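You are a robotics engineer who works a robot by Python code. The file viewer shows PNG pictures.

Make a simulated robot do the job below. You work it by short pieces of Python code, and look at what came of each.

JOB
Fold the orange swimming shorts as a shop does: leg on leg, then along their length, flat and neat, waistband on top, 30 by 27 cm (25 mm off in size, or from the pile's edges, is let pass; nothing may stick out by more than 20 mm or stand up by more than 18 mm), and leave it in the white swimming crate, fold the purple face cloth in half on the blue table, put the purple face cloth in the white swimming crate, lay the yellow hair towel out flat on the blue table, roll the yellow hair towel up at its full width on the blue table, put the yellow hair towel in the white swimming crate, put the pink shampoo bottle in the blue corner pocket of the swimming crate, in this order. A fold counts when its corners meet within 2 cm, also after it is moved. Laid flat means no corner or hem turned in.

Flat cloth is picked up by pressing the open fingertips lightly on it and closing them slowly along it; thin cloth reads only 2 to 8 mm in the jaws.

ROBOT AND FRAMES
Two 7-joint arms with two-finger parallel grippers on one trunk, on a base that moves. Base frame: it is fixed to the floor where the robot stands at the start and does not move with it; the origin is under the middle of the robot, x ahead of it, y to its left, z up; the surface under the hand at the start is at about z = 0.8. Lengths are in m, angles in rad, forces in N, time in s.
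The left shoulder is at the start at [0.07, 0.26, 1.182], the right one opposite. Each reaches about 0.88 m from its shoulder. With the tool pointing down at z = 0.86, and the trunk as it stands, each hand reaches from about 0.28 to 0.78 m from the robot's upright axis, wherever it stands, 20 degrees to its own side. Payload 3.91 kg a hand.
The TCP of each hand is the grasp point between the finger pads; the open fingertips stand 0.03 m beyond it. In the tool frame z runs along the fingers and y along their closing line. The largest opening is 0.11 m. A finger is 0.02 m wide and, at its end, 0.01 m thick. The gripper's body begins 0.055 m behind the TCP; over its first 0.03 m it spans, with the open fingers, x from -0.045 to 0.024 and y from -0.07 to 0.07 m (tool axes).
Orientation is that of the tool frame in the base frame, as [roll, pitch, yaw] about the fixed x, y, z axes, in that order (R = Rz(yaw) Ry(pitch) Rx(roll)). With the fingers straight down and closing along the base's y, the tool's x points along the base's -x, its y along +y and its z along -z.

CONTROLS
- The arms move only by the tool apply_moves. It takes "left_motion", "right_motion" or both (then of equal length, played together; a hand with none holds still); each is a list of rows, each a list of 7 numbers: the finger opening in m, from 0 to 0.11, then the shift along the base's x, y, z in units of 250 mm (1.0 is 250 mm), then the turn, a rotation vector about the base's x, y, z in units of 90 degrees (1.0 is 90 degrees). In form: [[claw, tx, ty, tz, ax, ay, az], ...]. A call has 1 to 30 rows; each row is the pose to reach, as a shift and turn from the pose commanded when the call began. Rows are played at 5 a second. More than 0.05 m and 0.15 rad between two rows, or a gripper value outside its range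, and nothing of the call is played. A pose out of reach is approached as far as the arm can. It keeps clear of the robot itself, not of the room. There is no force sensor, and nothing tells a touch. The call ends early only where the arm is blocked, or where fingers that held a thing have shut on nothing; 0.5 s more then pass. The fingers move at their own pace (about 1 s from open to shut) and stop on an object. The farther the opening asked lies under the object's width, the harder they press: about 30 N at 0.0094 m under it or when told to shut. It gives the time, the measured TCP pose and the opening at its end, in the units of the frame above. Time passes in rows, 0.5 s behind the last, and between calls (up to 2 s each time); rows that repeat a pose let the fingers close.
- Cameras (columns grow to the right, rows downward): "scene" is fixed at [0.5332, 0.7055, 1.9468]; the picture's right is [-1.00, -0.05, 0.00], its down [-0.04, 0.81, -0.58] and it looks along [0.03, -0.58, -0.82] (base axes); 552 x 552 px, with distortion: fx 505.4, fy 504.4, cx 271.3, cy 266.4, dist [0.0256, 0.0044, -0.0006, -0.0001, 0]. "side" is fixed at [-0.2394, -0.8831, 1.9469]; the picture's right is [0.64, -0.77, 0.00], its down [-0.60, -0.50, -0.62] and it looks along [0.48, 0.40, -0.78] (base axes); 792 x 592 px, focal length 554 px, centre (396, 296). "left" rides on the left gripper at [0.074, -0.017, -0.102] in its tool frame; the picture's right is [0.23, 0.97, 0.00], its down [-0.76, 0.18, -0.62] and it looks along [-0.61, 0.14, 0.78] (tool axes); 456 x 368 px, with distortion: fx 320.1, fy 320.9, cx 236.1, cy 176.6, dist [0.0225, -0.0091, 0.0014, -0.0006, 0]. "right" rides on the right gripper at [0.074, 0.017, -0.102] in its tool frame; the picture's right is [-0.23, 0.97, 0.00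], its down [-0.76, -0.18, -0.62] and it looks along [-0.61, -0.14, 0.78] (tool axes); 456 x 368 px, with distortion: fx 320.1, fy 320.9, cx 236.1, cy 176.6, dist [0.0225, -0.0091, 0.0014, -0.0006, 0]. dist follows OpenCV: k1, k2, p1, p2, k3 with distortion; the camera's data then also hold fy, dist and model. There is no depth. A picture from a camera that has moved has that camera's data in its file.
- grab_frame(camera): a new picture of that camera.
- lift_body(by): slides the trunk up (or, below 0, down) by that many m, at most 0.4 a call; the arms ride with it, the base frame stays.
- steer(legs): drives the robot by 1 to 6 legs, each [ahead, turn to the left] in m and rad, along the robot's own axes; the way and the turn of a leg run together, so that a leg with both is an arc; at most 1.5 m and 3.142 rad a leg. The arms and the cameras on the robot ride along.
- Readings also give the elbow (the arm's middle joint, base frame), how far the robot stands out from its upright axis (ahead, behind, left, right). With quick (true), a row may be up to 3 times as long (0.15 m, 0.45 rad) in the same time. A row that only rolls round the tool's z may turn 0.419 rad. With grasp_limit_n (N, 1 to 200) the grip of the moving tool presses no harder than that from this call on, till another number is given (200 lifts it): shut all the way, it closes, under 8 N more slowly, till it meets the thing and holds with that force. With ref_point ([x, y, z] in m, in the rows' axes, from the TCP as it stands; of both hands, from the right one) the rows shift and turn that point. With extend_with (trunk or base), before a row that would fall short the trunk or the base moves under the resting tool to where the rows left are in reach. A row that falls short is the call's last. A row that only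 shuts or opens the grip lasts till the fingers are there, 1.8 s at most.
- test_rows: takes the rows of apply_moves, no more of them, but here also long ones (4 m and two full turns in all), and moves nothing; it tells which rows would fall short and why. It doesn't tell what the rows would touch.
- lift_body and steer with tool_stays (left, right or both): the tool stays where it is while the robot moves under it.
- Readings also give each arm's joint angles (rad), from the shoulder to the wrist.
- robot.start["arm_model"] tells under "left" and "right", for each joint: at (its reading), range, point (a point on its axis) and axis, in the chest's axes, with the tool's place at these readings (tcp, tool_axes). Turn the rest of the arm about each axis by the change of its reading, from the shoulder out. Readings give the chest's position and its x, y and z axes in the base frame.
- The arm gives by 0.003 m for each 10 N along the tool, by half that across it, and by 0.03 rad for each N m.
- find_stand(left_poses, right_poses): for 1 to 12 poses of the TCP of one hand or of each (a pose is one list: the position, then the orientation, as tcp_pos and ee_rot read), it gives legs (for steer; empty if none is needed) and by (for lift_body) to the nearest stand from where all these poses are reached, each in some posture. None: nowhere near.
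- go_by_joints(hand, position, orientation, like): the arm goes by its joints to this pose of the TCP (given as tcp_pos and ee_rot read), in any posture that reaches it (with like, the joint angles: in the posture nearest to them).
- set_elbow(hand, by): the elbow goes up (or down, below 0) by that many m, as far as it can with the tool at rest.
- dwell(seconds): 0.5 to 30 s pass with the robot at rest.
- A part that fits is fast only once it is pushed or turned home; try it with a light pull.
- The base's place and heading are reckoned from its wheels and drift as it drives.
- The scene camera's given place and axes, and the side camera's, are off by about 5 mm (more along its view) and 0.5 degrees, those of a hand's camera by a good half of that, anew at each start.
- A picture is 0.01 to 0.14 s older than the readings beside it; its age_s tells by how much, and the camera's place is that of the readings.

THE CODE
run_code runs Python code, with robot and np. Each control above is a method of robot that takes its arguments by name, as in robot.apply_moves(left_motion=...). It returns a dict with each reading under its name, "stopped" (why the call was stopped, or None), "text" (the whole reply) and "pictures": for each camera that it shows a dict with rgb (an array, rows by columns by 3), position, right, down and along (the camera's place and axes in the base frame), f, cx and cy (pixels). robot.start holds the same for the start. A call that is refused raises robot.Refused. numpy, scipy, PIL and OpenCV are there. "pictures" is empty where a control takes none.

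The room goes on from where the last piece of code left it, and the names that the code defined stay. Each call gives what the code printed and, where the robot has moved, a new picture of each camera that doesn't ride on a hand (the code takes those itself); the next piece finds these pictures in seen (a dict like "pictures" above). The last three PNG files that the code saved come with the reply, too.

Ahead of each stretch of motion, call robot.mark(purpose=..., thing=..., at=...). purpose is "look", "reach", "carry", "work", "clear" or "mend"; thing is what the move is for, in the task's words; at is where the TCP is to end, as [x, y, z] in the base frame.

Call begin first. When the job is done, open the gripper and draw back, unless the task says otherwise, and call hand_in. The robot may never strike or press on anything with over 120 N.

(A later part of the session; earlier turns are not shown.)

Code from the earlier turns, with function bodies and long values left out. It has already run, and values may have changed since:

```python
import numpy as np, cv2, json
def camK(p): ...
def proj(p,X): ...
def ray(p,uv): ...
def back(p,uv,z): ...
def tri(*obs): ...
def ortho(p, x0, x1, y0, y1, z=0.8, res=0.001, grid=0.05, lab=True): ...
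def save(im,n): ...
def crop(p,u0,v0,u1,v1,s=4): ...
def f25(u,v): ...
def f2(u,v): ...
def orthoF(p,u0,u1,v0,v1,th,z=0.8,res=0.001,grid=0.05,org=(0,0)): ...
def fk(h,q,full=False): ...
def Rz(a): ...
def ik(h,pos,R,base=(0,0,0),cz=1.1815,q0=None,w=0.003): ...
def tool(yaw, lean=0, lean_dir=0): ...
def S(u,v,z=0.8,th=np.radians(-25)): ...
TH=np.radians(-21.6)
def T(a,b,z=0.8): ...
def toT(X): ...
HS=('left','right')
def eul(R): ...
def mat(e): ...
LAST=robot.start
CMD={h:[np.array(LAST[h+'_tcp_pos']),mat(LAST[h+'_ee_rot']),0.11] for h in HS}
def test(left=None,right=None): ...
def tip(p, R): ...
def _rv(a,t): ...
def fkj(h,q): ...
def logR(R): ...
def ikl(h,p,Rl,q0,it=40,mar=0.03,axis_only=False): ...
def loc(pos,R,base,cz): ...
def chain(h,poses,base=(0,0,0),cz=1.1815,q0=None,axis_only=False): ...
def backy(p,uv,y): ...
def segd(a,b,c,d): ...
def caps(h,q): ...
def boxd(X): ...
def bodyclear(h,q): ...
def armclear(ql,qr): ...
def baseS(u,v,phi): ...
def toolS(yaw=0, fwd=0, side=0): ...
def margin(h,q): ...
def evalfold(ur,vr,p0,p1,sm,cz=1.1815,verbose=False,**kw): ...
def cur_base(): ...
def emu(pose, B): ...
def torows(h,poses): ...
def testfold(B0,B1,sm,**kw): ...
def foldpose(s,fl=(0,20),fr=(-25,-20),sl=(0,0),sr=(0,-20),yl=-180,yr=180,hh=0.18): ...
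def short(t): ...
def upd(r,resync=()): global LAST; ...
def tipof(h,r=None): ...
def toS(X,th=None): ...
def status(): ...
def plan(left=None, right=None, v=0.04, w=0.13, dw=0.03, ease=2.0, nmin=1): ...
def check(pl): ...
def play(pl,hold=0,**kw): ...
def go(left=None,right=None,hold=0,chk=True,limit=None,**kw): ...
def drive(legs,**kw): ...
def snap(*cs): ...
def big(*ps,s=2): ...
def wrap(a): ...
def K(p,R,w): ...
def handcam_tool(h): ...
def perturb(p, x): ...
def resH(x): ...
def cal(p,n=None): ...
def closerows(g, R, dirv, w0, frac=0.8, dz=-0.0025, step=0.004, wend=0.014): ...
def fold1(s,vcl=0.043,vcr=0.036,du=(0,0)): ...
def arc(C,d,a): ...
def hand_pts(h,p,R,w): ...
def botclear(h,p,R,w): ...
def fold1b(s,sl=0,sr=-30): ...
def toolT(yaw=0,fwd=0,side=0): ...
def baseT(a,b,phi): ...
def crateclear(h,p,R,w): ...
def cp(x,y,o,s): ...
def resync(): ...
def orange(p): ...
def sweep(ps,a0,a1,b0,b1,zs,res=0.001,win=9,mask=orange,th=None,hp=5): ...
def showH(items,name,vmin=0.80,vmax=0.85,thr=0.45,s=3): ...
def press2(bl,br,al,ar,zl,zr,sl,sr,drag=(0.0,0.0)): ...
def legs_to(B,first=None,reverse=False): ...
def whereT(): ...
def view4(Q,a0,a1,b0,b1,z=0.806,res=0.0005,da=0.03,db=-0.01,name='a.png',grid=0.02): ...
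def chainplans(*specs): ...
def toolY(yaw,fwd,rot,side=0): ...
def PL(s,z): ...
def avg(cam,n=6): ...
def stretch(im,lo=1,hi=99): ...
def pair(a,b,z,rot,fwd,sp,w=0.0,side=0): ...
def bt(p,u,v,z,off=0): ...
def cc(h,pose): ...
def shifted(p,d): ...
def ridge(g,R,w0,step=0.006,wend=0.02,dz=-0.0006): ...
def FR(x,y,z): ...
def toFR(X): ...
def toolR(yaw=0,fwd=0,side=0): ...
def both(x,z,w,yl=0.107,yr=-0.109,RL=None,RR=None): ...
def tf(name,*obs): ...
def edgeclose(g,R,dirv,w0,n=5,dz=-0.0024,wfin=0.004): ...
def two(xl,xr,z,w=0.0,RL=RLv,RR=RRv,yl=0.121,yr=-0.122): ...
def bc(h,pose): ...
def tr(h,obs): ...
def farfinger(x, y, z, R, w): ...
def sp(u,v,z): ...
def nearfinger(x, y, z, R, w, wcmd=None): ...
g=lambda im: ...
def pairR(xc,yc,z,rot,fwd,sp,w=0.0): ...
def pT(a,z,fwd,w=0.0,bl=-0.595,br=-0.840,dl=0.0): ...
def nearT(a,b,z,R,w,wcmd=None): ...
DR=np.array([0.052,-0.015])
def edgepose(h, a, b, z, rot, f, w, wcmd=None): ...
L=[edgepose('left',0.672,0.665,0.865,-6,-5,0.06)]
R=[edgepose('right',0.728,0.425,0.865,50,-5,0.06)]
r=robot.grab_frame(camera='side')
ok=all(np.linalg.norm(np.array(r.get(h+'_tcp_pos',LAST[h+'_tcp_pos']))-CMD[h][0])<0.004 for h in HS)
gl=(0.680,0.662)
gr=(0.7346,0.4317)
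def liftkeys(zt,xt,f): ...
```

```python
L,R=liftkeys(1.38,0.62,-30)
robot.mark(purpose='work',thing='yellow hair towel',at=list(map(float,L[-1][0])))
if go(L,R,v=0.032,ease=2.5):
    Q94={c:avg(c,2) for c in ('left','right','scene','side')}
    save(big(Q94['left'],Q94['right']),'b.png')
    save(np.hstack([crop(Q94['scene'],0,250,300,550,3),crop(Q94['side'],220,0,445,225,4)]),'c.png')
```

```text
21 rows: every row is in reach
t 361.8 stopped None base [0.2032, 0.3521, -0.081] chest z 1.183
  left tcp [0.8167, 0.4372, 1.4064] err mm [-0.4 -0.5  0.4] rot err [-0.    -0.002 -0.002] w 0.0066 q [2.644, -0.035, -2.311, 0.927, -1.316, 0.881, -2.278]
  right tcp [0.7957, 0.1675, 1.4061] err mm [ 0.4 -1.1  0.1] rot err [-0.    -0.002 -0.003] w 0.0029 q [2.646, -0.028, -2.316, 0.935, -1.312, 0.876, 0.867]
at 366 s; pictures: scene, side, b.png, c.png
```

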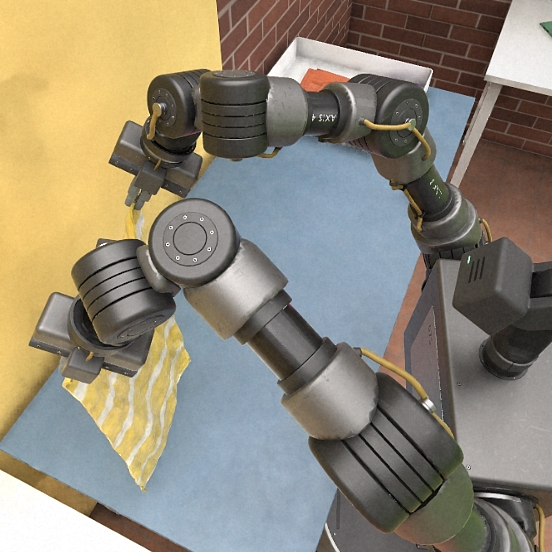

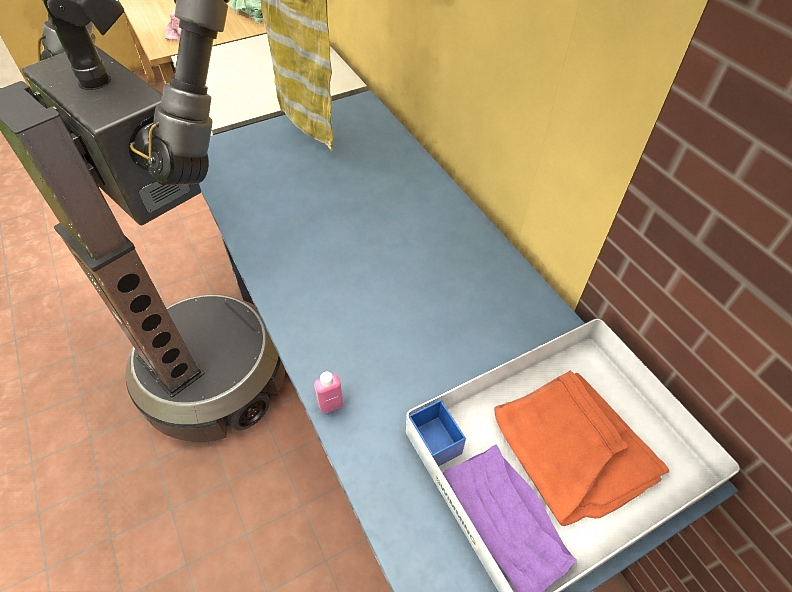

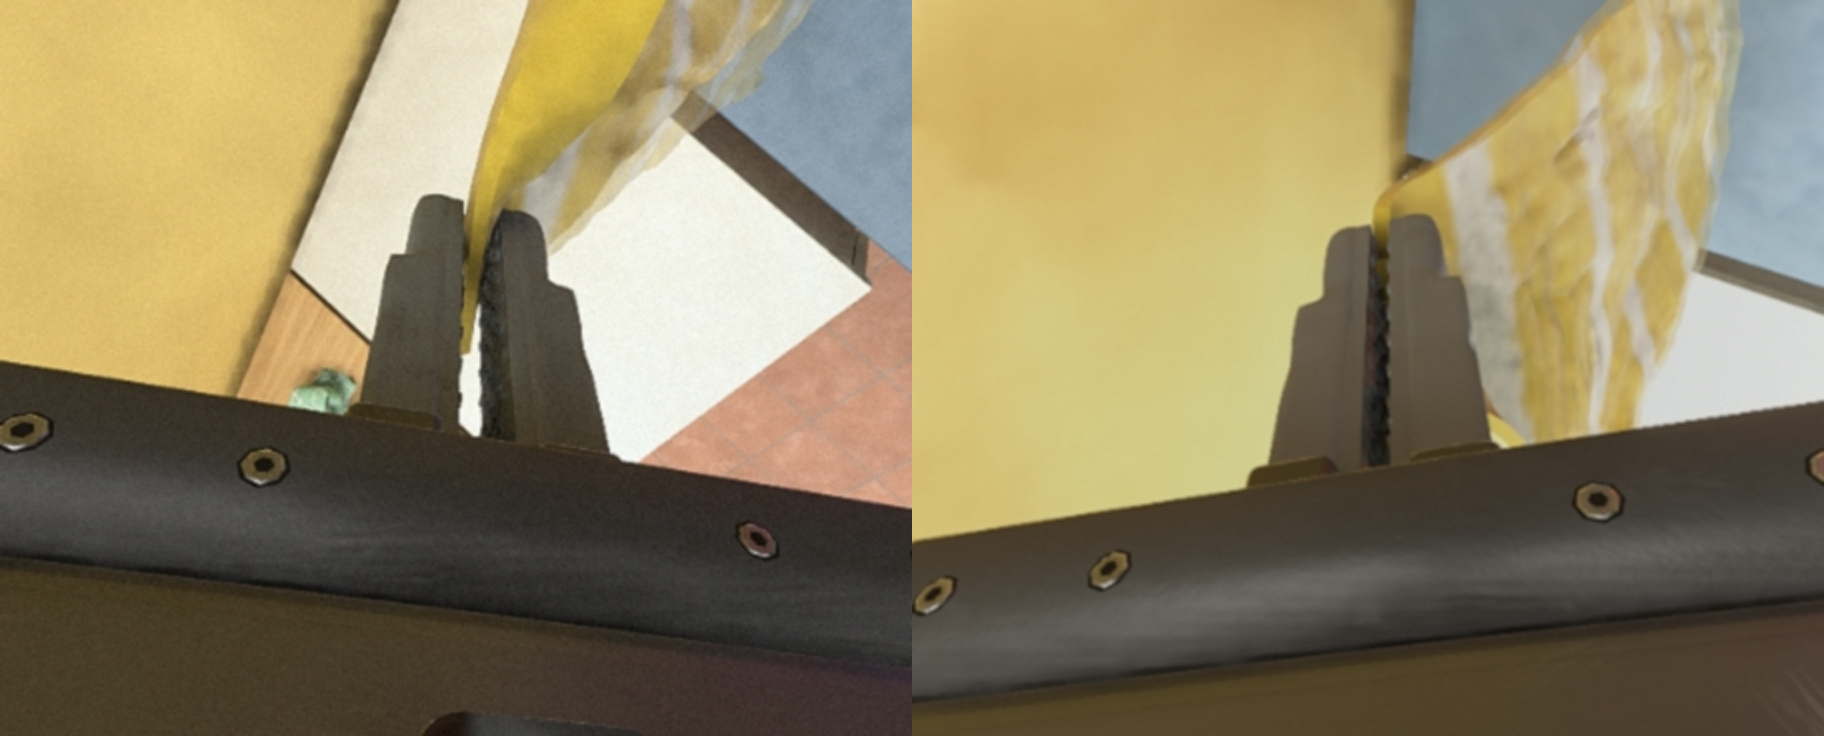

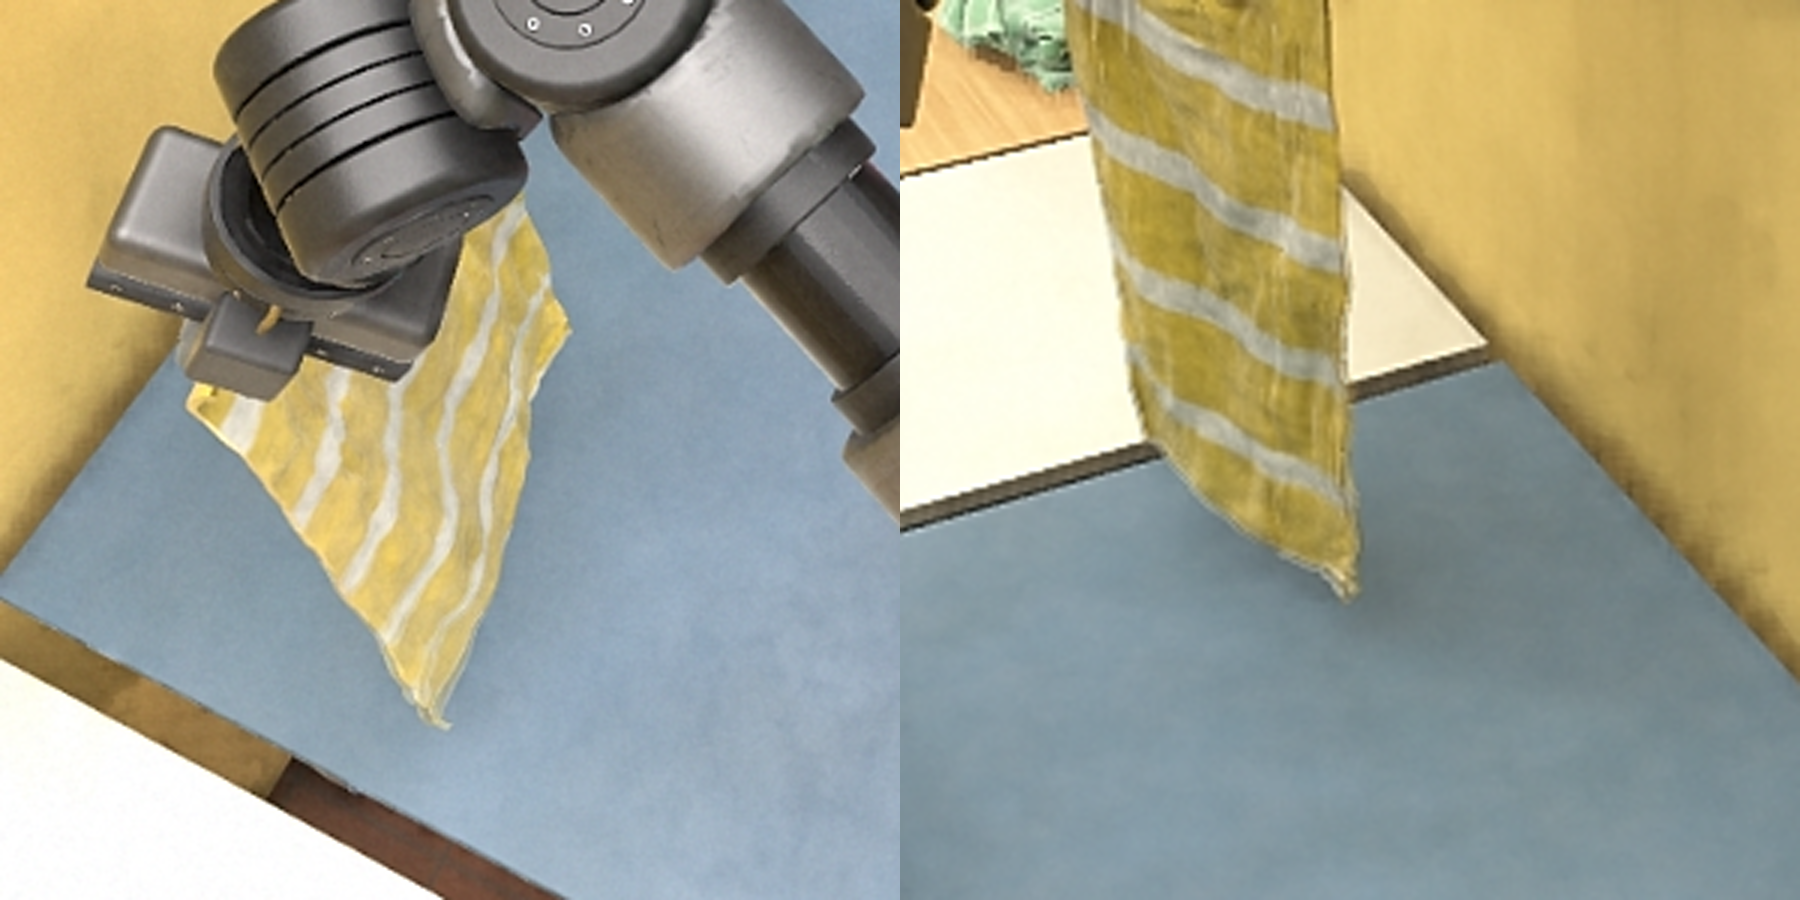

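```python
sc=dict(seen['scene']); sd=dict(seen['side'])
for nm,a,b in [('L',(143,490),(285,112)),('R',(191,361),(331,149))]:
    X,e=tri((sc,a),(sd,b)); print(nm,toT(X).round(3),np.round(e,3))
print({h:(toT(tipof(h))-[DR[0],DR[1],0]).round(3) for h in HS})
save(np.hstack([crop(sc,50,330,230,510,5),crop(sd,240,10,390,160,6)]),'c.png')
print(robot.start['arm_model']['right'] if isinstance(robot.start['arm_model'],dict) else '')
```

```text
L [0.566 0.754 0.845] [0.001 0.001]
R [0.614 0.473 0.859] [0.001 0.001]
{'left': array([0.561, 0.727, 1.38 ]), 'right': array([0.641, 0.468, 1.38 ])}
{'at': [2.50367, 0.59428, -2.42583, 1.58249, -1.35368, 0.72571, 2.3075], 'range': [[-1.15192, 2.96706], [-0.40143, 2.56563], [-2.56563, 2.56563], [0.03491, 2.51327], [-1.46608, 1.46608], [-2.00713, 2.00713], [-3.00197, 3.00197]], 'point': [[0.0698, -0.1876, 0.0001], [0.0698, -0.26, 0.0001], [0.1257, -0.3235, 0.0757], [0.282, -0.4549, 0.2473], [0.4877, -0.3444, 0.2303], [0.5222, -0.3826, 0.1723], [0.5222, -0.3826, 0.1173]], 'axis': [[0.0, -1.0, 0.0002], [0.8035, -0.0001, -0.5953], [0.4932, -0.5599, 0.6658], [-0.2757, 0.6253, 0.73], [0.5029, -0.5534, 0.6639], [0.7405, 0.672, -0.0008], [-0.0003, -0.0008, -1.0]], 'slides': [False, False, False, False, False, False, False], 'tcp': [0.5222, -0.3827, -0.0177], 'tool_axes': [[-1.0, -0.0003, 0.0003], [-0.0003, 1.0, -0.0008], [-0.0003, -0.0008, -1.0]]}
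at 366 s; pictures: c.png
```

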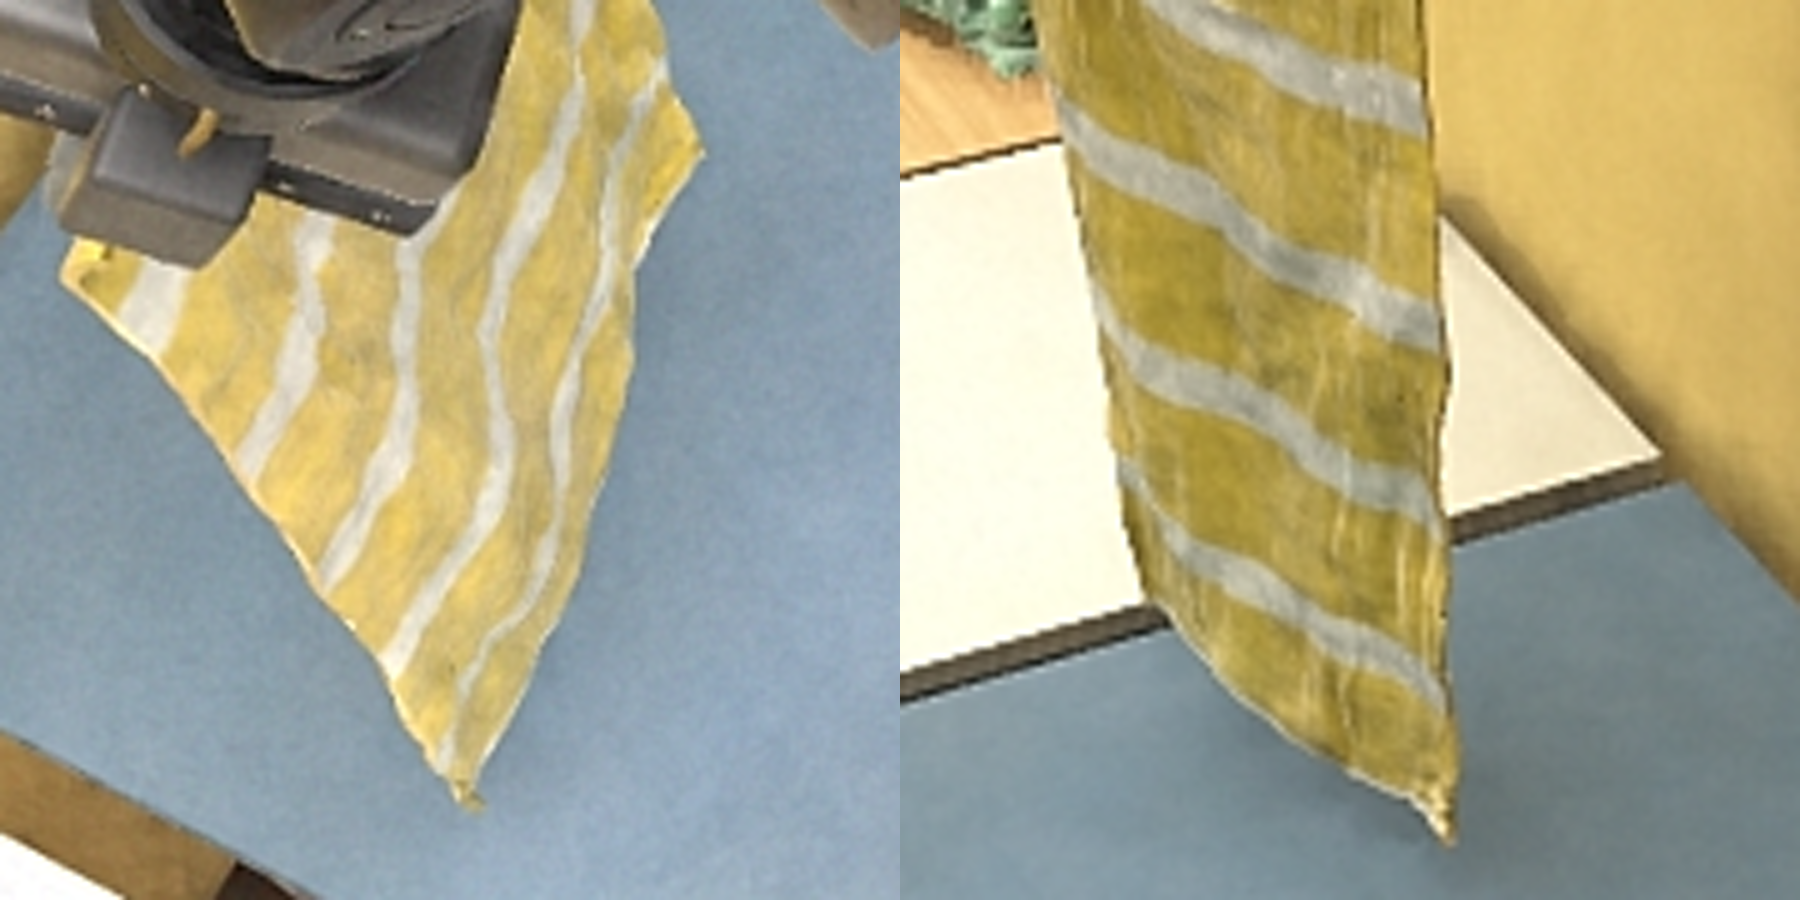

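```python
def laykeys(x0,x1,f0,f1,sp=0.27):
    ks=[pairR(x0-0.1,0,1.375,0,(f0-30)/2,sp),pairR(x0,0,1.35,0,f0,sp)]
    k2=[pairR(x0-0.05,0,1.315,0,f0+6,sp),pairR(x0-0.20,0,1.185,0,-35,sp),pairR(x0-0.36,0,1.02,0,-18,sp),pairR(x1+0.04,0,0.87,0,f1-3,sp),pairR(x1,0,0.803,0,f1,sp)]
    return [([k[0] for k in ks],[k[1] for k in ks],dict(v=0.03,ease=3)),([k[0] for k in k2],[k[1] for k in k2],dict(v=0.03,ease=2.5))]
for a in [(0.88,0.34,-70,-3),(0.86,0.34,-65,-3),(0.84,0.32,-60,0),(0.88,0.36,-78,-3)]:
    print(a,end=' '); check(chainplans(*laykeys(*a)))
def reach(x,f,z=0.82,sp=0.17,yaw=(-270,90)):
    L=[K(FR(0.55,sp/2,1.0),toolR(yaw[0],-10),0),K(FR(x,sp/2,z+0.03),toolR(yaw[0],f/2),0),K(FR(x,sp/2,z),toolR(yaw[0],f),0)]
    R=[K(FR(0.55,-sp/2,1.0),toolR(yaw[1],-10),0),K(FR(x,-sp/2,z+0.03),toolR(yaw[1],f/2),0),K(FR(x,-sp/2,z),toolR(yaw[1],f),0)]
    return 'every row' in test(L,R)['text']
for x in (0.40,0.45,0.50,0.55,0.60,0.68):
    print(x,[f for f in (-55,-45,-35,-20,15,25,35,45,55) if reach(x,f)])
```

```text
(0.88, 0.34, -70, -3) 40 rows: every row is in reach
(0.86, 0.34, -65, -3) 38 rows: every row is in reach
(0.84, 0.32, -60, 0) 38 rows: every row is in reach
(0.88, 0.36, -78, -3) 39 rows: every row is in reach
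0.4 [-20, 15, 25, 35, 45, 55]
0.45 [-20, 15, 25, 35, 45]
0.5 [-35, -20, 15, 25, 35]
0.55 [-45, -35, -20, 15, 25]
0.6 [-55, -45, -35, -20, 15]
0.68 [-55, -45, -35, -20]
at 366 s; pictures: scene, side
```

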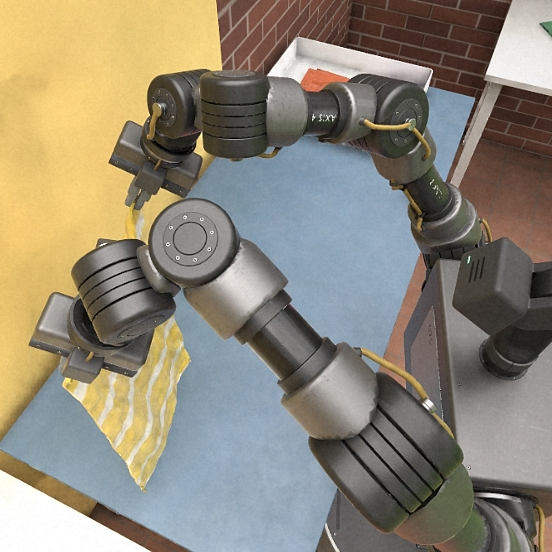

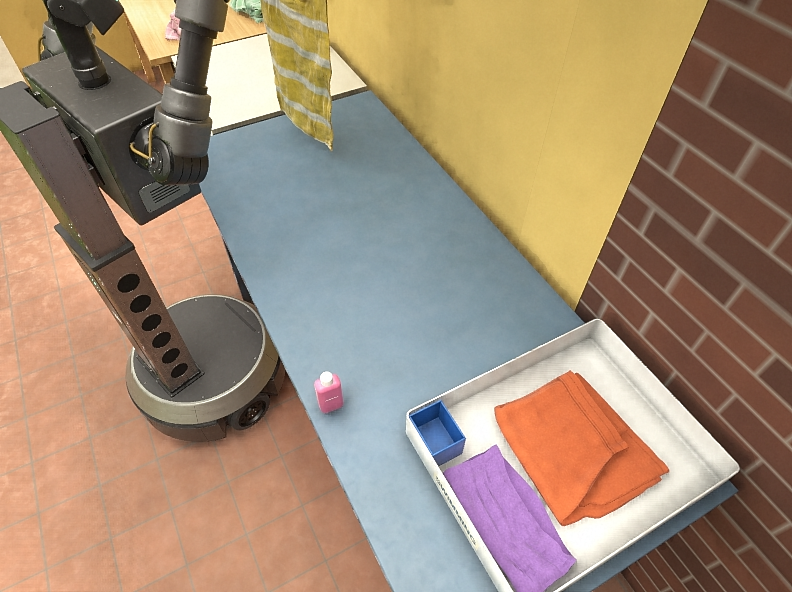

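```python
robot.mark(purpose='carry',thing='yellow hair towel',at=list(map(float,T(0.87,0.47,1.36))))
drive([[-0.048,np.radians(-21)]]); whereT()
dx=Rz(cur_base()[2])@np.array([1.,0,0])
sp_=laykeys(0.875,0.34,-68,-3)
pl=plan(sp_[0][0],sp_[0][1],v=0.022,ease=4)
if check(pl):
    play(pl)
    Q95=snap('scene','side','left','right')
    save(big(Q95['left'],Q95['right']),'b.png')
```

```text
t 367.9 stopped None base [0.1574, 0.3659, -0.446] chest z 1.183
  left tcp [0.7613, 0.2268, 1.406] err mm [0. 0. 0.] rot err [0. 0. 0.] w 0.0066 q [2.644, -0.033, -2.311, 0.93, -1.316, 0.878, -2.278]
  right tcp [0.6458, -0.0183, 1.406] err mm [0. 0. 0.] rot err [0. 0. 0.] w 0.0029 q [2.644, -0.028, -2.314, 0.935, -1.311, 0.874, 0.867]
base in table frame [0.012 0.398] -4.0
16 rows: every row is in reach
t 372.3 stopped None base [0.1574, 0.3659, -0.446] chest z 1.183
  left tcp [0.9786, 0.1223, 1.3615] err mm [-1.3  0.   0.3] rot err [ 0.004 -0.001  0.003] w 0.0043 q [2.18, -0.059, -2.229, 0.548, -0.763, 0.133, -2.279]
  right tcp [0.8629, -0.1216, 1.3609] err mm [-0.6 -0.3 -0.3] rot err [ 0.  0. -0.] w 0.0029 q [2.178, -0.047, -2.211, 0.559, -0.763, 0.115, 0.852]
at 375 s; pictures: scene, side, b.png
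```

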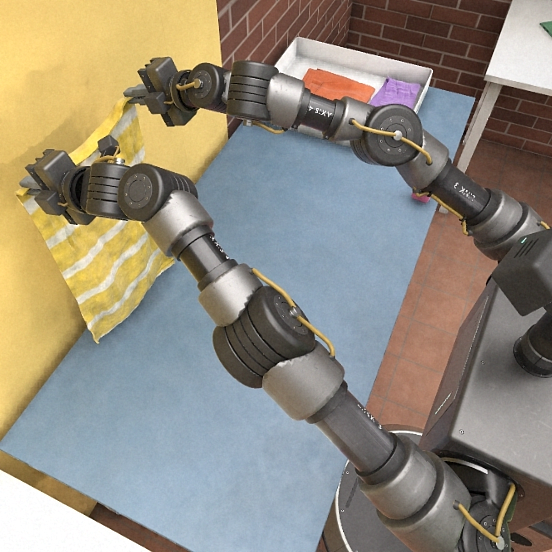

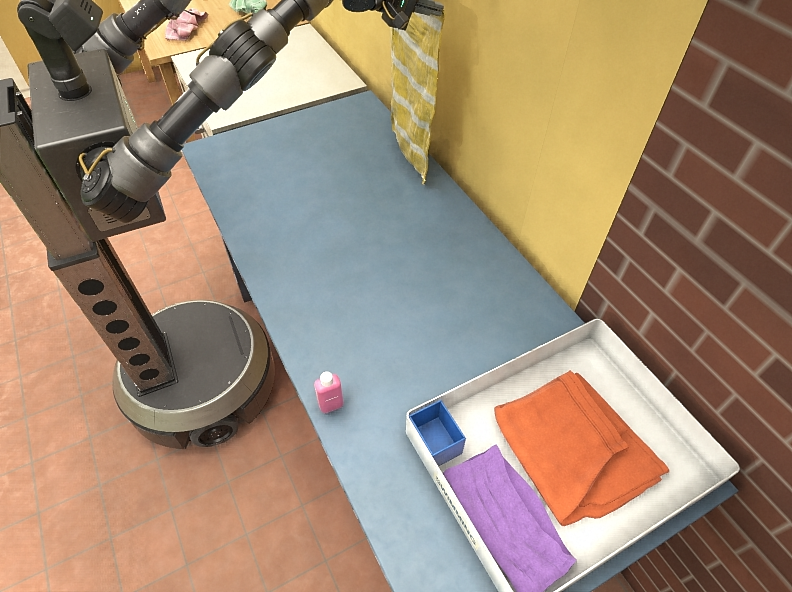

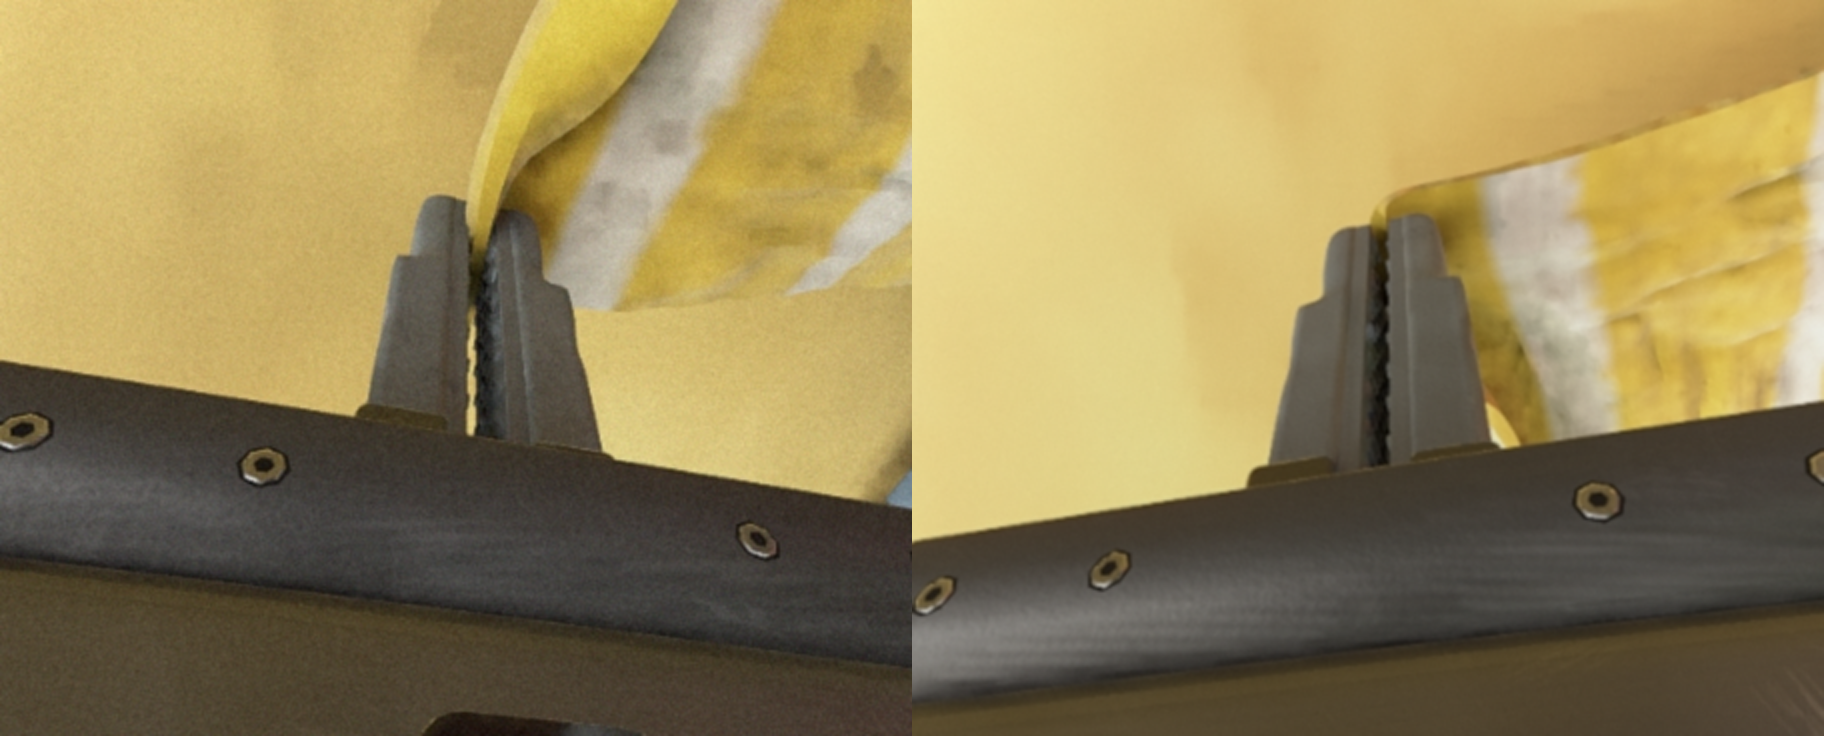

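```python
sc=dict(seen['scene']); sd=dict(seen['side'])
for nm,a,b in [('L',(97,343),(393,135)),('R',(176,257),(425,185))]:
    X,e=tri((sc,a),(sd,b)); print(nm,toT(X).round(3),np.round(e,3))
sp=0.27
k2=[pairR(0.825,0,1.322,0,-62,sp),pairR(0.68,0,1.19,0,-38,sp),pairR(0.52,0,1.025,0,-20,sp),pairR(0.378,0,0.868,0,-7,sp),pairR(0.332,0,0.8035,0,-3,sp)]
L=[k[0] for k in k2]; R=[k[1] for k in k2]
robot.mark(purpose='work',thing='yellow hair towel',at=list(map(float,L[-1][0])))
if go(L,R,v=0.03,ease=2.5):
    Q96={c:avg(c,3) for c in ('left','right','scene','side')}
    save(big(Q96['left'],Q96['right']),'b.png')
    save(np.hstack([orthoF(p,0.18,0.93,0.12,0.66,TH,0.805,0.0008,0.05) for p in (Q96['scene'],Q96['side'])]),'a.png')
```

```text
L [0.862 0.51  0.808] [0.004 0.004]
R [0.811 0.211 0.83 ] [0.002 0.002]
28 rows: every row is in reach
t 381.6 stopped None base [0.1574, 0.3659, -0.446] chest z 1.1818
  left tcp [0.5128, 0.3446, 0.8346] err mm [-0.9 -0.6  1.1] rot err [ 0.001 -0.003  0.003] w 0.0043 q [1.686, 0.159, -2.136, 2.389, -1.127, -0.351, -1.007]
  right tcp [0.3969, 0.1014, 0.8344] err mm [-0.4 -0.2  0.9] rot err [ 0.002 -0.003 -0.001] w 0.0029 q [1.686, 0.166, -2.14, 2.393, -1.121, -0.354, 2.128]
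at 382 s; pictures: scene, side, b.png, a.png
```

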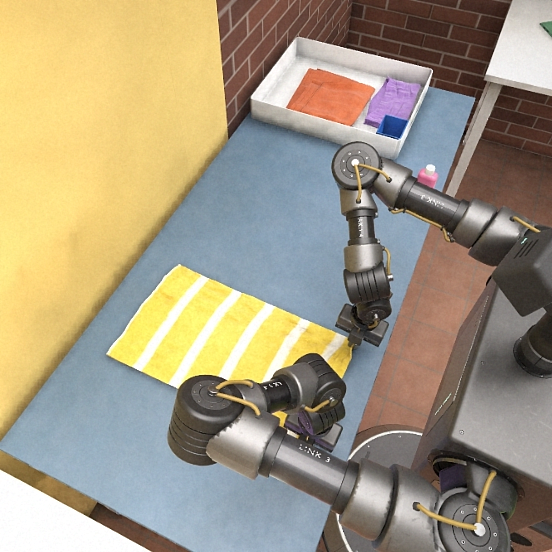

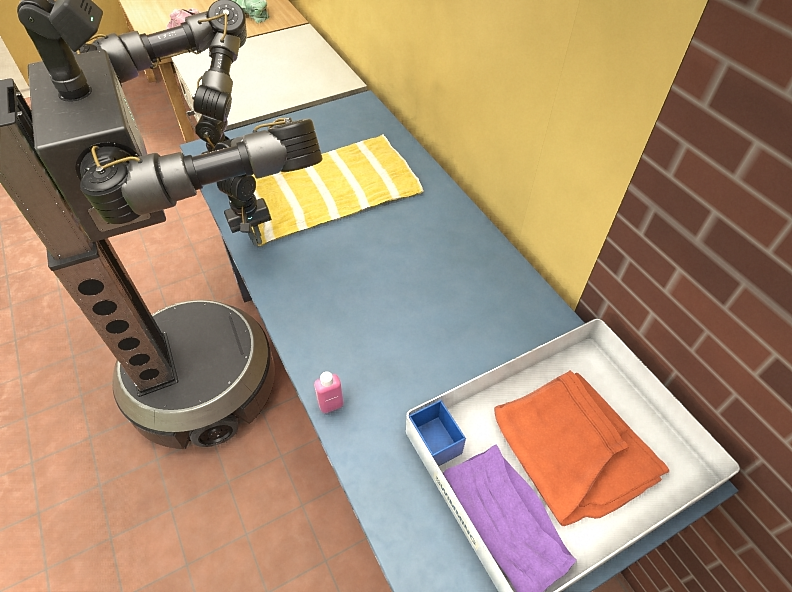

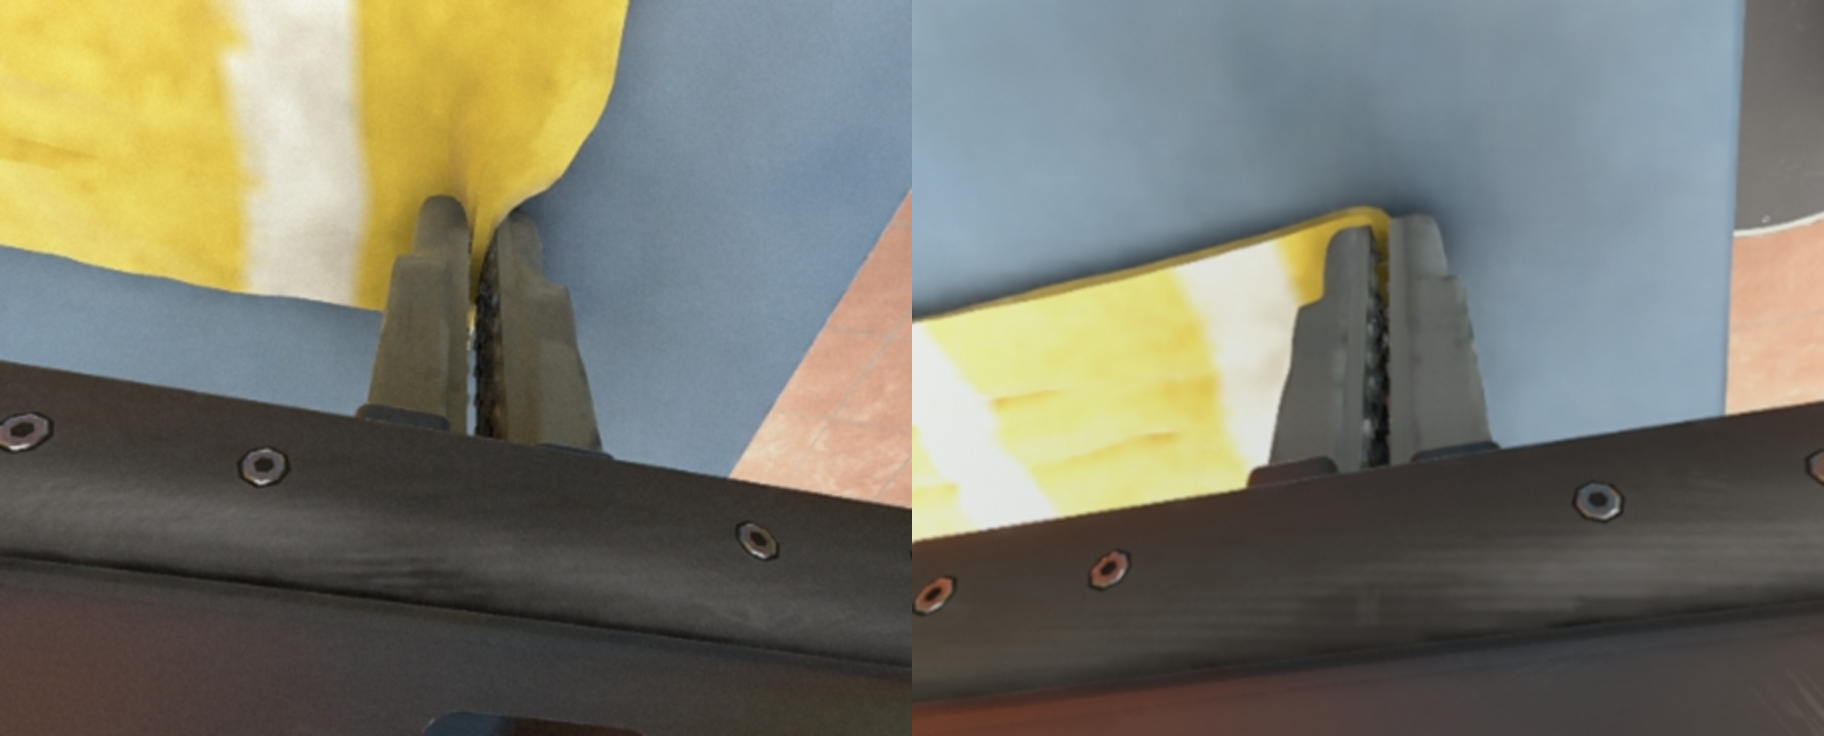

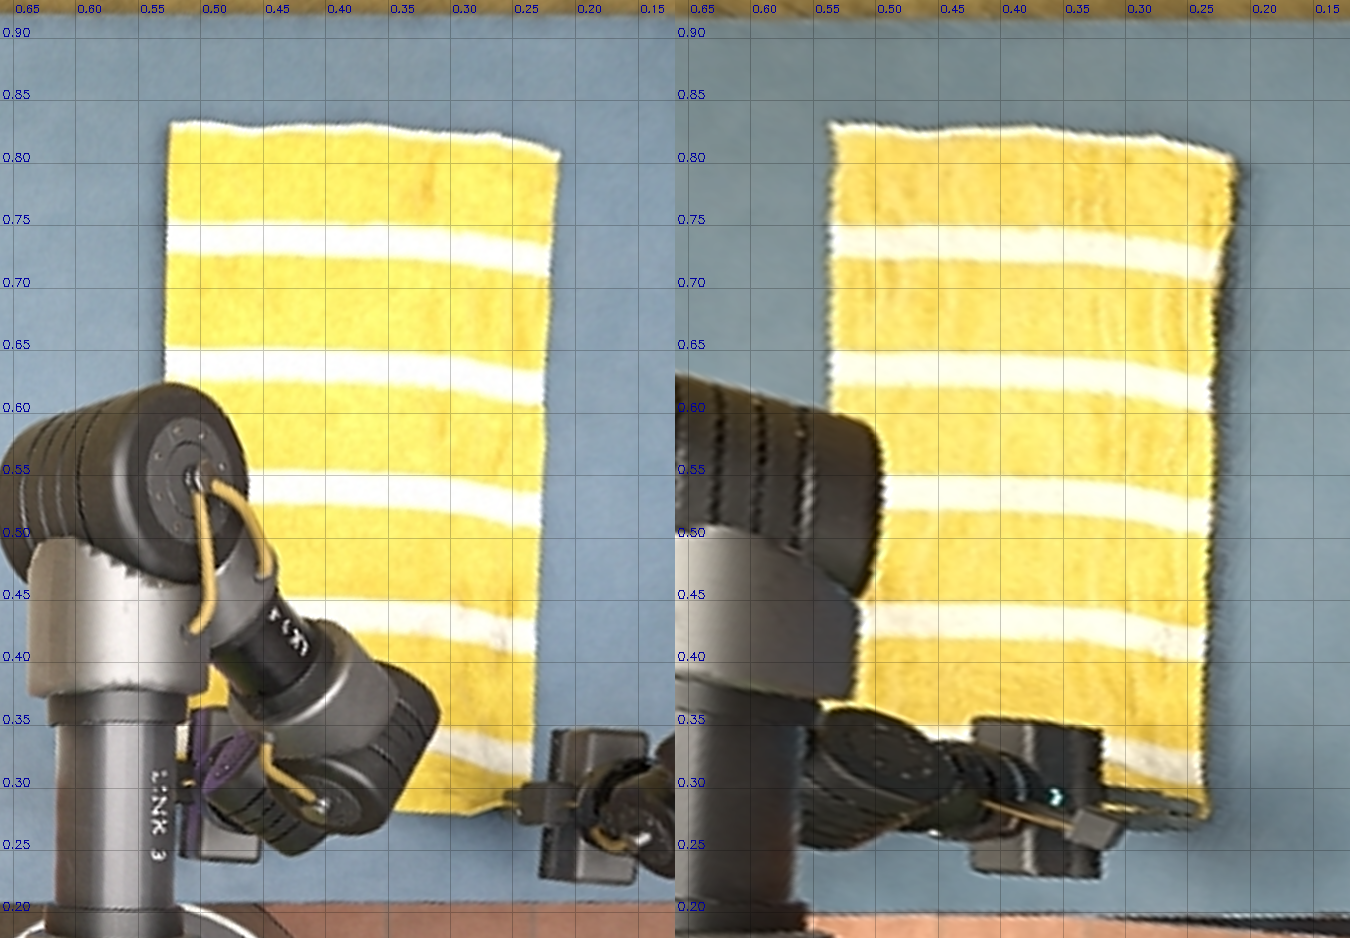

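```python
import copy, time
class Sim2:
    def __init__(s,c,mcc,mct,mf,thf,N=31,Ltot=0.57,d=0.0055):
        s.B=B=len(c); s.N=N; s.s=Ltot/(N-1); s.d=d; A=lambda v:np.array(v,float)
        s.kb=(9.81*A(c)**3/s.s**2)[:,None]; s.mcc=A(mcc)[:,None,None]; s.mct=A(mct)[:,None]; s.mf=A(mf)[:,None,None]; s.thf=A(thf)[:,None]
        s.p=np.tile(np.arange(N)*s.s+1j*d/2,(B,1)); s.v=np.zeros((B,N),complex); s.pl=np.zeros((B,N-2))
        s.xt=np.zeros((B,N)); s.xc=np.zeros((B,N,N-1)); s.M=np.zeros(((N-1)*4+1,N))
        for k in range((N-1)*4+1):
            i=min(k//4,N-2); t=k/4-i; s.M[k,i]=1-t; s.M[k,i+1]=t
        s.xf=np.zeros((B,len(s.M),4)); I,J=np.meshgrid(np.arange(N),np.arange(N-1),indexing='ij'); s.mask=((J!=I)&(J!=I-1))[None]
        s.h=np.tile(np.array([-0.05,0.1,0,0.05]),(B,1)); s.mode='Y'; s.frames=[]; s.cnt=0
    def boxes(s,h):
        P=h[:,0]+1j*h[:,1]; n=np.exp(-1j*np.radians(h[:,2])); w=h[:,3]
        if s.mode=='Y':
            loc=np.stack([w/2+0.005+0.0425j,-w/2-0.005+0.0425j,w/2+0.008+0.0505j,-w/2-0.008+0.0505j],1); he=np.array([[0.005,0.0425]]*2+[[0.008,0.0345]]*2)
        else:
            loc=np.stack([0*w+0.0425j,0*w+0.0425j,0*w-0.0105+0.12j,0*w+0.12j],1); he=np.array([[0.01,0.0425],[0.001,0.001],[0.0345,0.035],[0.001,0.001]])
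        return P[:,None]+n[:,None]*loc,n[:,None],he
    def run(s,h1,Tt,dt=4e-4,snap=True):
        h1=np.broadcast_to(np.array(h1,float),s.h.shape).copy(); h0=s.h.copy(); n=int(Tt/dt); kc=6e5; cb0,nb0,_=s.boxes(h0); B,N=s.B,s.N
        for it in range(n):
            h=h0+(h1-h0)*(it+1)/n; p,v=s.p,s.v; F=-9.81j-3*v
            e=p[:,1:]-p[:,:-1]; l=np.abs(e); u=e/l; f=(2e6*(l-s.s)+150*((v[:,1:]-v[:,:-1])*u.conj()).real)*u
            th=np.angle(u[:,1:]*u[:,:-1].conj()); s.pl=np.clip(s.pl,th-s.thf,th+s.thf)
            om=((v[:,1:]-v[:,:-1])*u.conj()).imag/l; Mo=s.kb*(th+1.0*(th-s.pl)+0.01*(om[:,1:]-om[:,:-1]))
            tq=np.zeros((B,N-1)); tq[:,1:]+=Mo; tq[:,:-1]-=Mo; f=f+tq/l*1j*u
            F[:,:-1]+=f; F[:,1:]-=f
            Nn=np.maximum(0,kc*(s.d/2-p.imag)-200*v.imag*(p.imag<s.d/2)); lim=s.mct*Nn/kc; s.xt=np.clip(s.xt+v.real*dt,-lim,lim); F+=1j*Nn-kc*s.xt
            if it%25==0:
                D=np.abs(p[:,:,None]-0.5*(p[:,None,1:]+p[:,None,:-1])); cb_,ci,cj=np.nonzero((D<s.s*0.6+s.d+0.004)&s.mask)
                keep=s.xc[cb_,ci,cj]; s.xc[:]=0; s.xc[cb_,ci,cj]=keep; mu=s.mcc[cb_,0,0]; gi=cb_*N+ci; gj=cb_*N+cj
            if len(gi):
                pf,vf=p.ravel(),v.ravel(); a=pf[gj]; ee=pf[gj+1]-a; t=np.clip(((pf[gi]-a)/ee).real,0,1); r=pf[gi]-a-t*ee; ds=np.abs(r)+1e-9; nn=r/ds
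                vr=(vf[gi]-vf[gj]*(1-t)-vf[gj+1]*t)*nn.conj(); Nn=np.maximum(0,0.5*kc*(s.d-ds)-80*vr.real)*(ds<s.d); lim=mu*Nn/(0.5*kc)
                x=np.clip(s.xc[cb_,ci,cj]+vr.imag*dt,-lim,lim); s.xc[cb_,ci,cj]=x; ff=nn*(Nn-0.5j*kc*x)
                idx=np.r_[gi,gj,gj+1]; val=np.r_[ff,-ff*(1-t),-ff*t]; F+=(np.bincount(idx,val.real,B*N)+1j*np.bincount(idx,val.imag,B*N)).reshape(B,N)
            cb,nb,he=s.boxes(h); q=p@s.M.T; z=(q[:,:,None]-cb[:,None,:])*nb.conj()[:,None,:]
            ax=np.abs(z.real)-he[:,0]+0.0015; az=np.abs(z.imag)-he[:,1]+0.0015; b_,k_,m_=np.nonzero((ax<0.0045)&(az<0.0045))
            xo=s.xf[b_,k_,m_]; s.xf[:]=0
            if len(b_):
                zz=z[b_,k_,m_]; a1,a2=ax[b_,k_,m_],az[b_,k_,m_]; o=np.maximum(a1,0)+1j*np.maximum(a2,0); ins=np.abs(o)==0
                ds=np.abs(o)+np.minimum(np.maximum(a1,a2),0)-0.0015; o=np.where(ins,np.where(a1>a2,1,1j),o); o=o/np.abs(o); nn=(o.real*np.sign(zz.real)+1j*o.imag*np.sign(zz.imag))*nb[b_,0]
                vb=((cb[b_,m_]+zz*nb[b_,0])-(cb0[b_,m_]+zz*nb0[b_,0]))/dt; vr=((v@s.M.T)[b_,k_]-vb)*nn.conj(); kf=kc/4
                Nn=np.maximum(0,kf*(s.d/2-ds)-40*vr.real)*(ds<s.d/2); lim=s.mf[b_,0,0]*Nn/kf; x=np.clip(xo+vr.imag*dt,-lim,lim); s.xf[b_,k_,m_]=x
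                G=np.zeros(q.shape,complex); np.add.at(G,(b_,k_),nn*(Nn-1j*kf*x)); F+=G@s.M
            cb0,nb0=cb,nb; s.v=v+F*dt; s.p=p+s.v*dt
        s.h=h1
        if snap: s.frames.append((s.p.copy(),s.boxes(s.h)))
    def turns(s):
        e=s.p[:,1:]-s.p[:,:-1]; return (-np.angle(e[:,1:]/e[:,:-1])*-1).sum(1)/(2*np.pi)
    def roll(s):
        # per batch: back x, front x, top z of what is above the first layer
        o=[]
        for p in s.p:
            q=p@s.M.T; up=q[q.imag>s.d*1.3]
            o.append((q.real.min()-s.d/2,(up.real.max() if len(up) else q.real.min())+s.d/2,q.imag.max()+s.d/2))
        return np.array(o)
    def show(s,name='a.png',W=0.15,H=0.09,sc=1300,last=None):
        fr=s.frames[-last:] if last else s.frames; w,hh=int(W*sc),int(H*sc); im=np.full((hh*s.B,w*len(fr),3),255,np.uint8)
        for k,(P,(cb,nb,he)) in enumerate(fr):
            for b in range(s.B):
                t=np.full((hh,w,3),255,np.uint8); x0=P[b].real.min()-0.035
                X=lambda z:np.round(np.stack([(z.real-x0)*sc,hh-4-z.imag*sc],-1)).astype(np.int32)
                for m in range(4): cv2.fillPoly(t,[X(cb[b,m]+nb[b,0]*np.array([1,1,-1,-1])*he[m,0]+nb[b,0]*1j*np.array([1,-1,-1,1])*he[m,1])],(150,150,150))
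                cv2.polylines(t,[X(P[b])],False,(220,150,0),2,cv2.LINE_AA); cv2.circle(t,tuple(map(int,X(P[b,0]))),3,(200,0,0),-1); cv2.line(t,(0,hh-3),(w,hh-3),(0,0,255),1); cv2.line(t,(w-1,0),(w-1,hh),(0,0,0),1)
                cv2.putText(t,'%.0f e%.0f'%((x0+0.035)*1000,(P[b,-1].real-0.57)*1000),(2,10),0,0.35,(0,0,0),1); im[b*hh:(b+1)*hh,k*w:(k+1)*w]=t
        save(im,name)
def mk(): return Sim2(c=[0.010,0.013,0.016,0.020,0.013,0.016],mcc=[0.9,0.9,0.9,0.9,0.6,1.2],mct=[0.5,0.5,0.5,0.5,0.4,0.7],mf=[1.0]*6,thf=[0.15,0.15,0.15,0.15,0.05,0.3])
def ffront(x,z,th,w): return [x-w/2*np.cos(np.radians(th)),z+w/2*np.sin(np.radians(th)),th,w]
t0=time.time(); S2=mk()
# start with the hem already standing in the jaws (bite 20 mm)
s_=S2.s; S2.p[:,0]=s_+1j*(s_+0.003); S2.h[:]=[s_,0.007,0,0.012]; S2.run([s_,0.007,0,0.005],0.2)
S2.run([0.035,0.032,15,0.005],0.4); S2.run([0.06,0.028,35,0.005],0.4); S2.run([0.078,0.018,45,0.005],0.4)
SA=copy.deepcopy(S2)
S2.run([0.080,0.022,45,0.016],0.2); S2.run([0.105,0.05,35,0.016],0.4); S2.run([0.105,0.07,0,0.03],0.5)
S2.show(); print(time.time()-t0,S2.turns().round(2),S2.roll().round(3))
```

```text
1.305039405822754 [0.5  0.5  0.52 0.59 0.5  0.51] [[0.055 0.116 0.011]
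 [0.035 0.078 0.011]
 [0.036 0.077 0.014]
 [0.046 0.086 0.022]
 [0.037 0.079 0.011]
 [0.035 0.078 0.012]]
at 382 s; pictures: a.png
```

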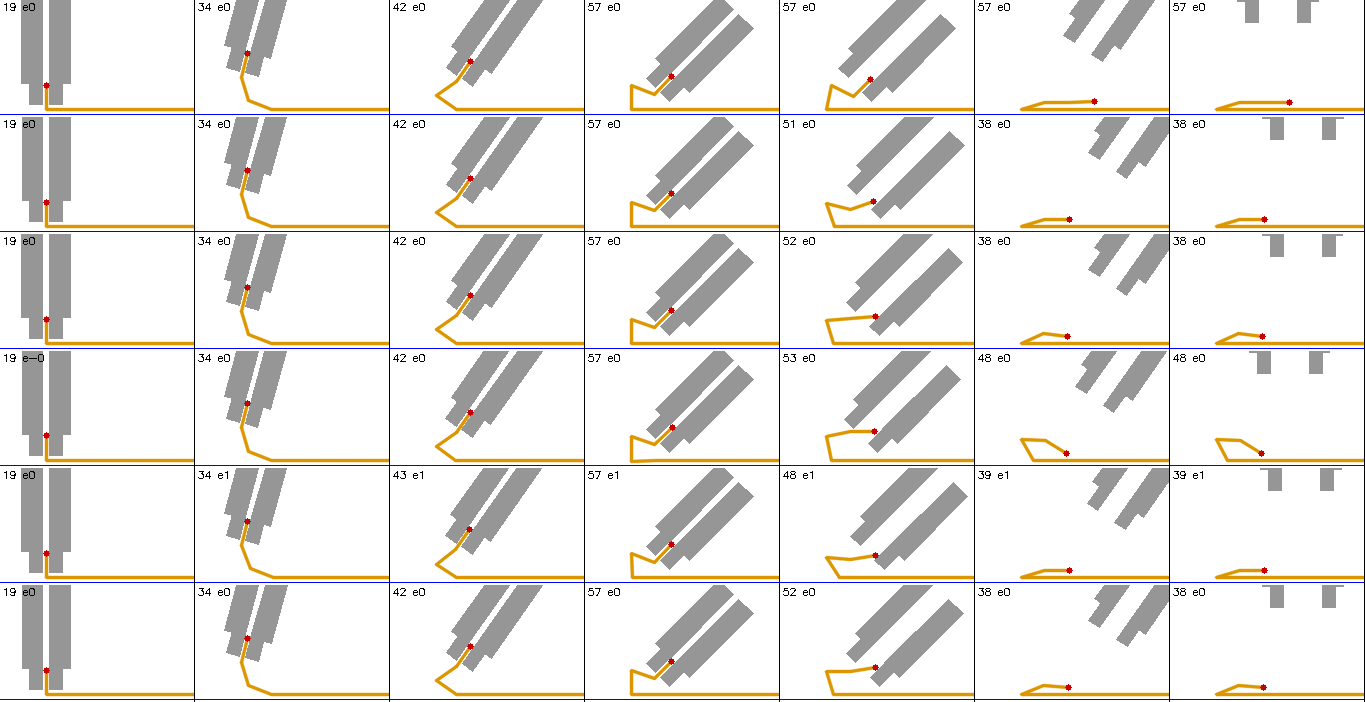

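```python
def FF(x,z,th,w):
    x,z,th,w=np.broadcast_arrays(*map(np.asarray,(x,z,th,w))); r=np.radians(th)
    return np.stack([x-w/2*np.cos(r),z+w/2*np.sin(r),th,w],-1).astype(float)
def flip(S,th1=42,sq=0.45,adv=0.012,zf=0.0065,lift=0.008,snaps=True):
    r=S.roll(); xb,xf,zt=r.T; w0=xf-xb+0.012; x=xf+0.003; th0=-np.degrees(np.arcsin(0.004/w0))
    S.run(FF(x,zt+0.015,th0,w0),0.3,snap=False); S.run(FF(x,zf,th0,w0),0.3,snap=snaps)
    w1=np.maximum(sq*(xf-xb),zt*0.8)
    S.run(FF(x,zf,th0+3,w0-0.012),0.2,snap=False)
    S.run(FF(x,zf+0.002,th1/2,(w0-0.012+w1)/2),0.3,snap=snaps); S.run(FF(x,zf+lift,th1,w1),0.3,snap=snaps)
    S.run(FF(x+adv,zf+lift+0.002,th1,w1),0.25,snap=snaps)
    S.run(FF(x+adv+0.02,zf+lift+0.005,th1,w1+0.018),0.25,snap=snaps)
    S.run(FF(x+adv+0.05,zf+lift+0.04,th1,w1+0.018),0.3,snap=False); h=S.h.copy(); h[:,1]=0.09; h[:,2]=0; S.run(h,0.4)
S=copy.deepcopy(S2); S.frames=[]; flip(S); print(S.turns().round(2)); S.show('a.png'); S.frames=[]; flip(S); print(S.turns().round(2)); S.show('b.png'); S.frames=[]; flip(S); print(S.turns().round(2)); S.show('c.png')
```

```text
[0.5  0.5  0.52 0.52 0.5  0.51]
[0.5  0.5  0.52 0.52 0.5  0.51]
[0.5  0.5  0.52 0.52 0.5  0.51]
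at 382 s; pictures: a.png, b.png, c.png
```

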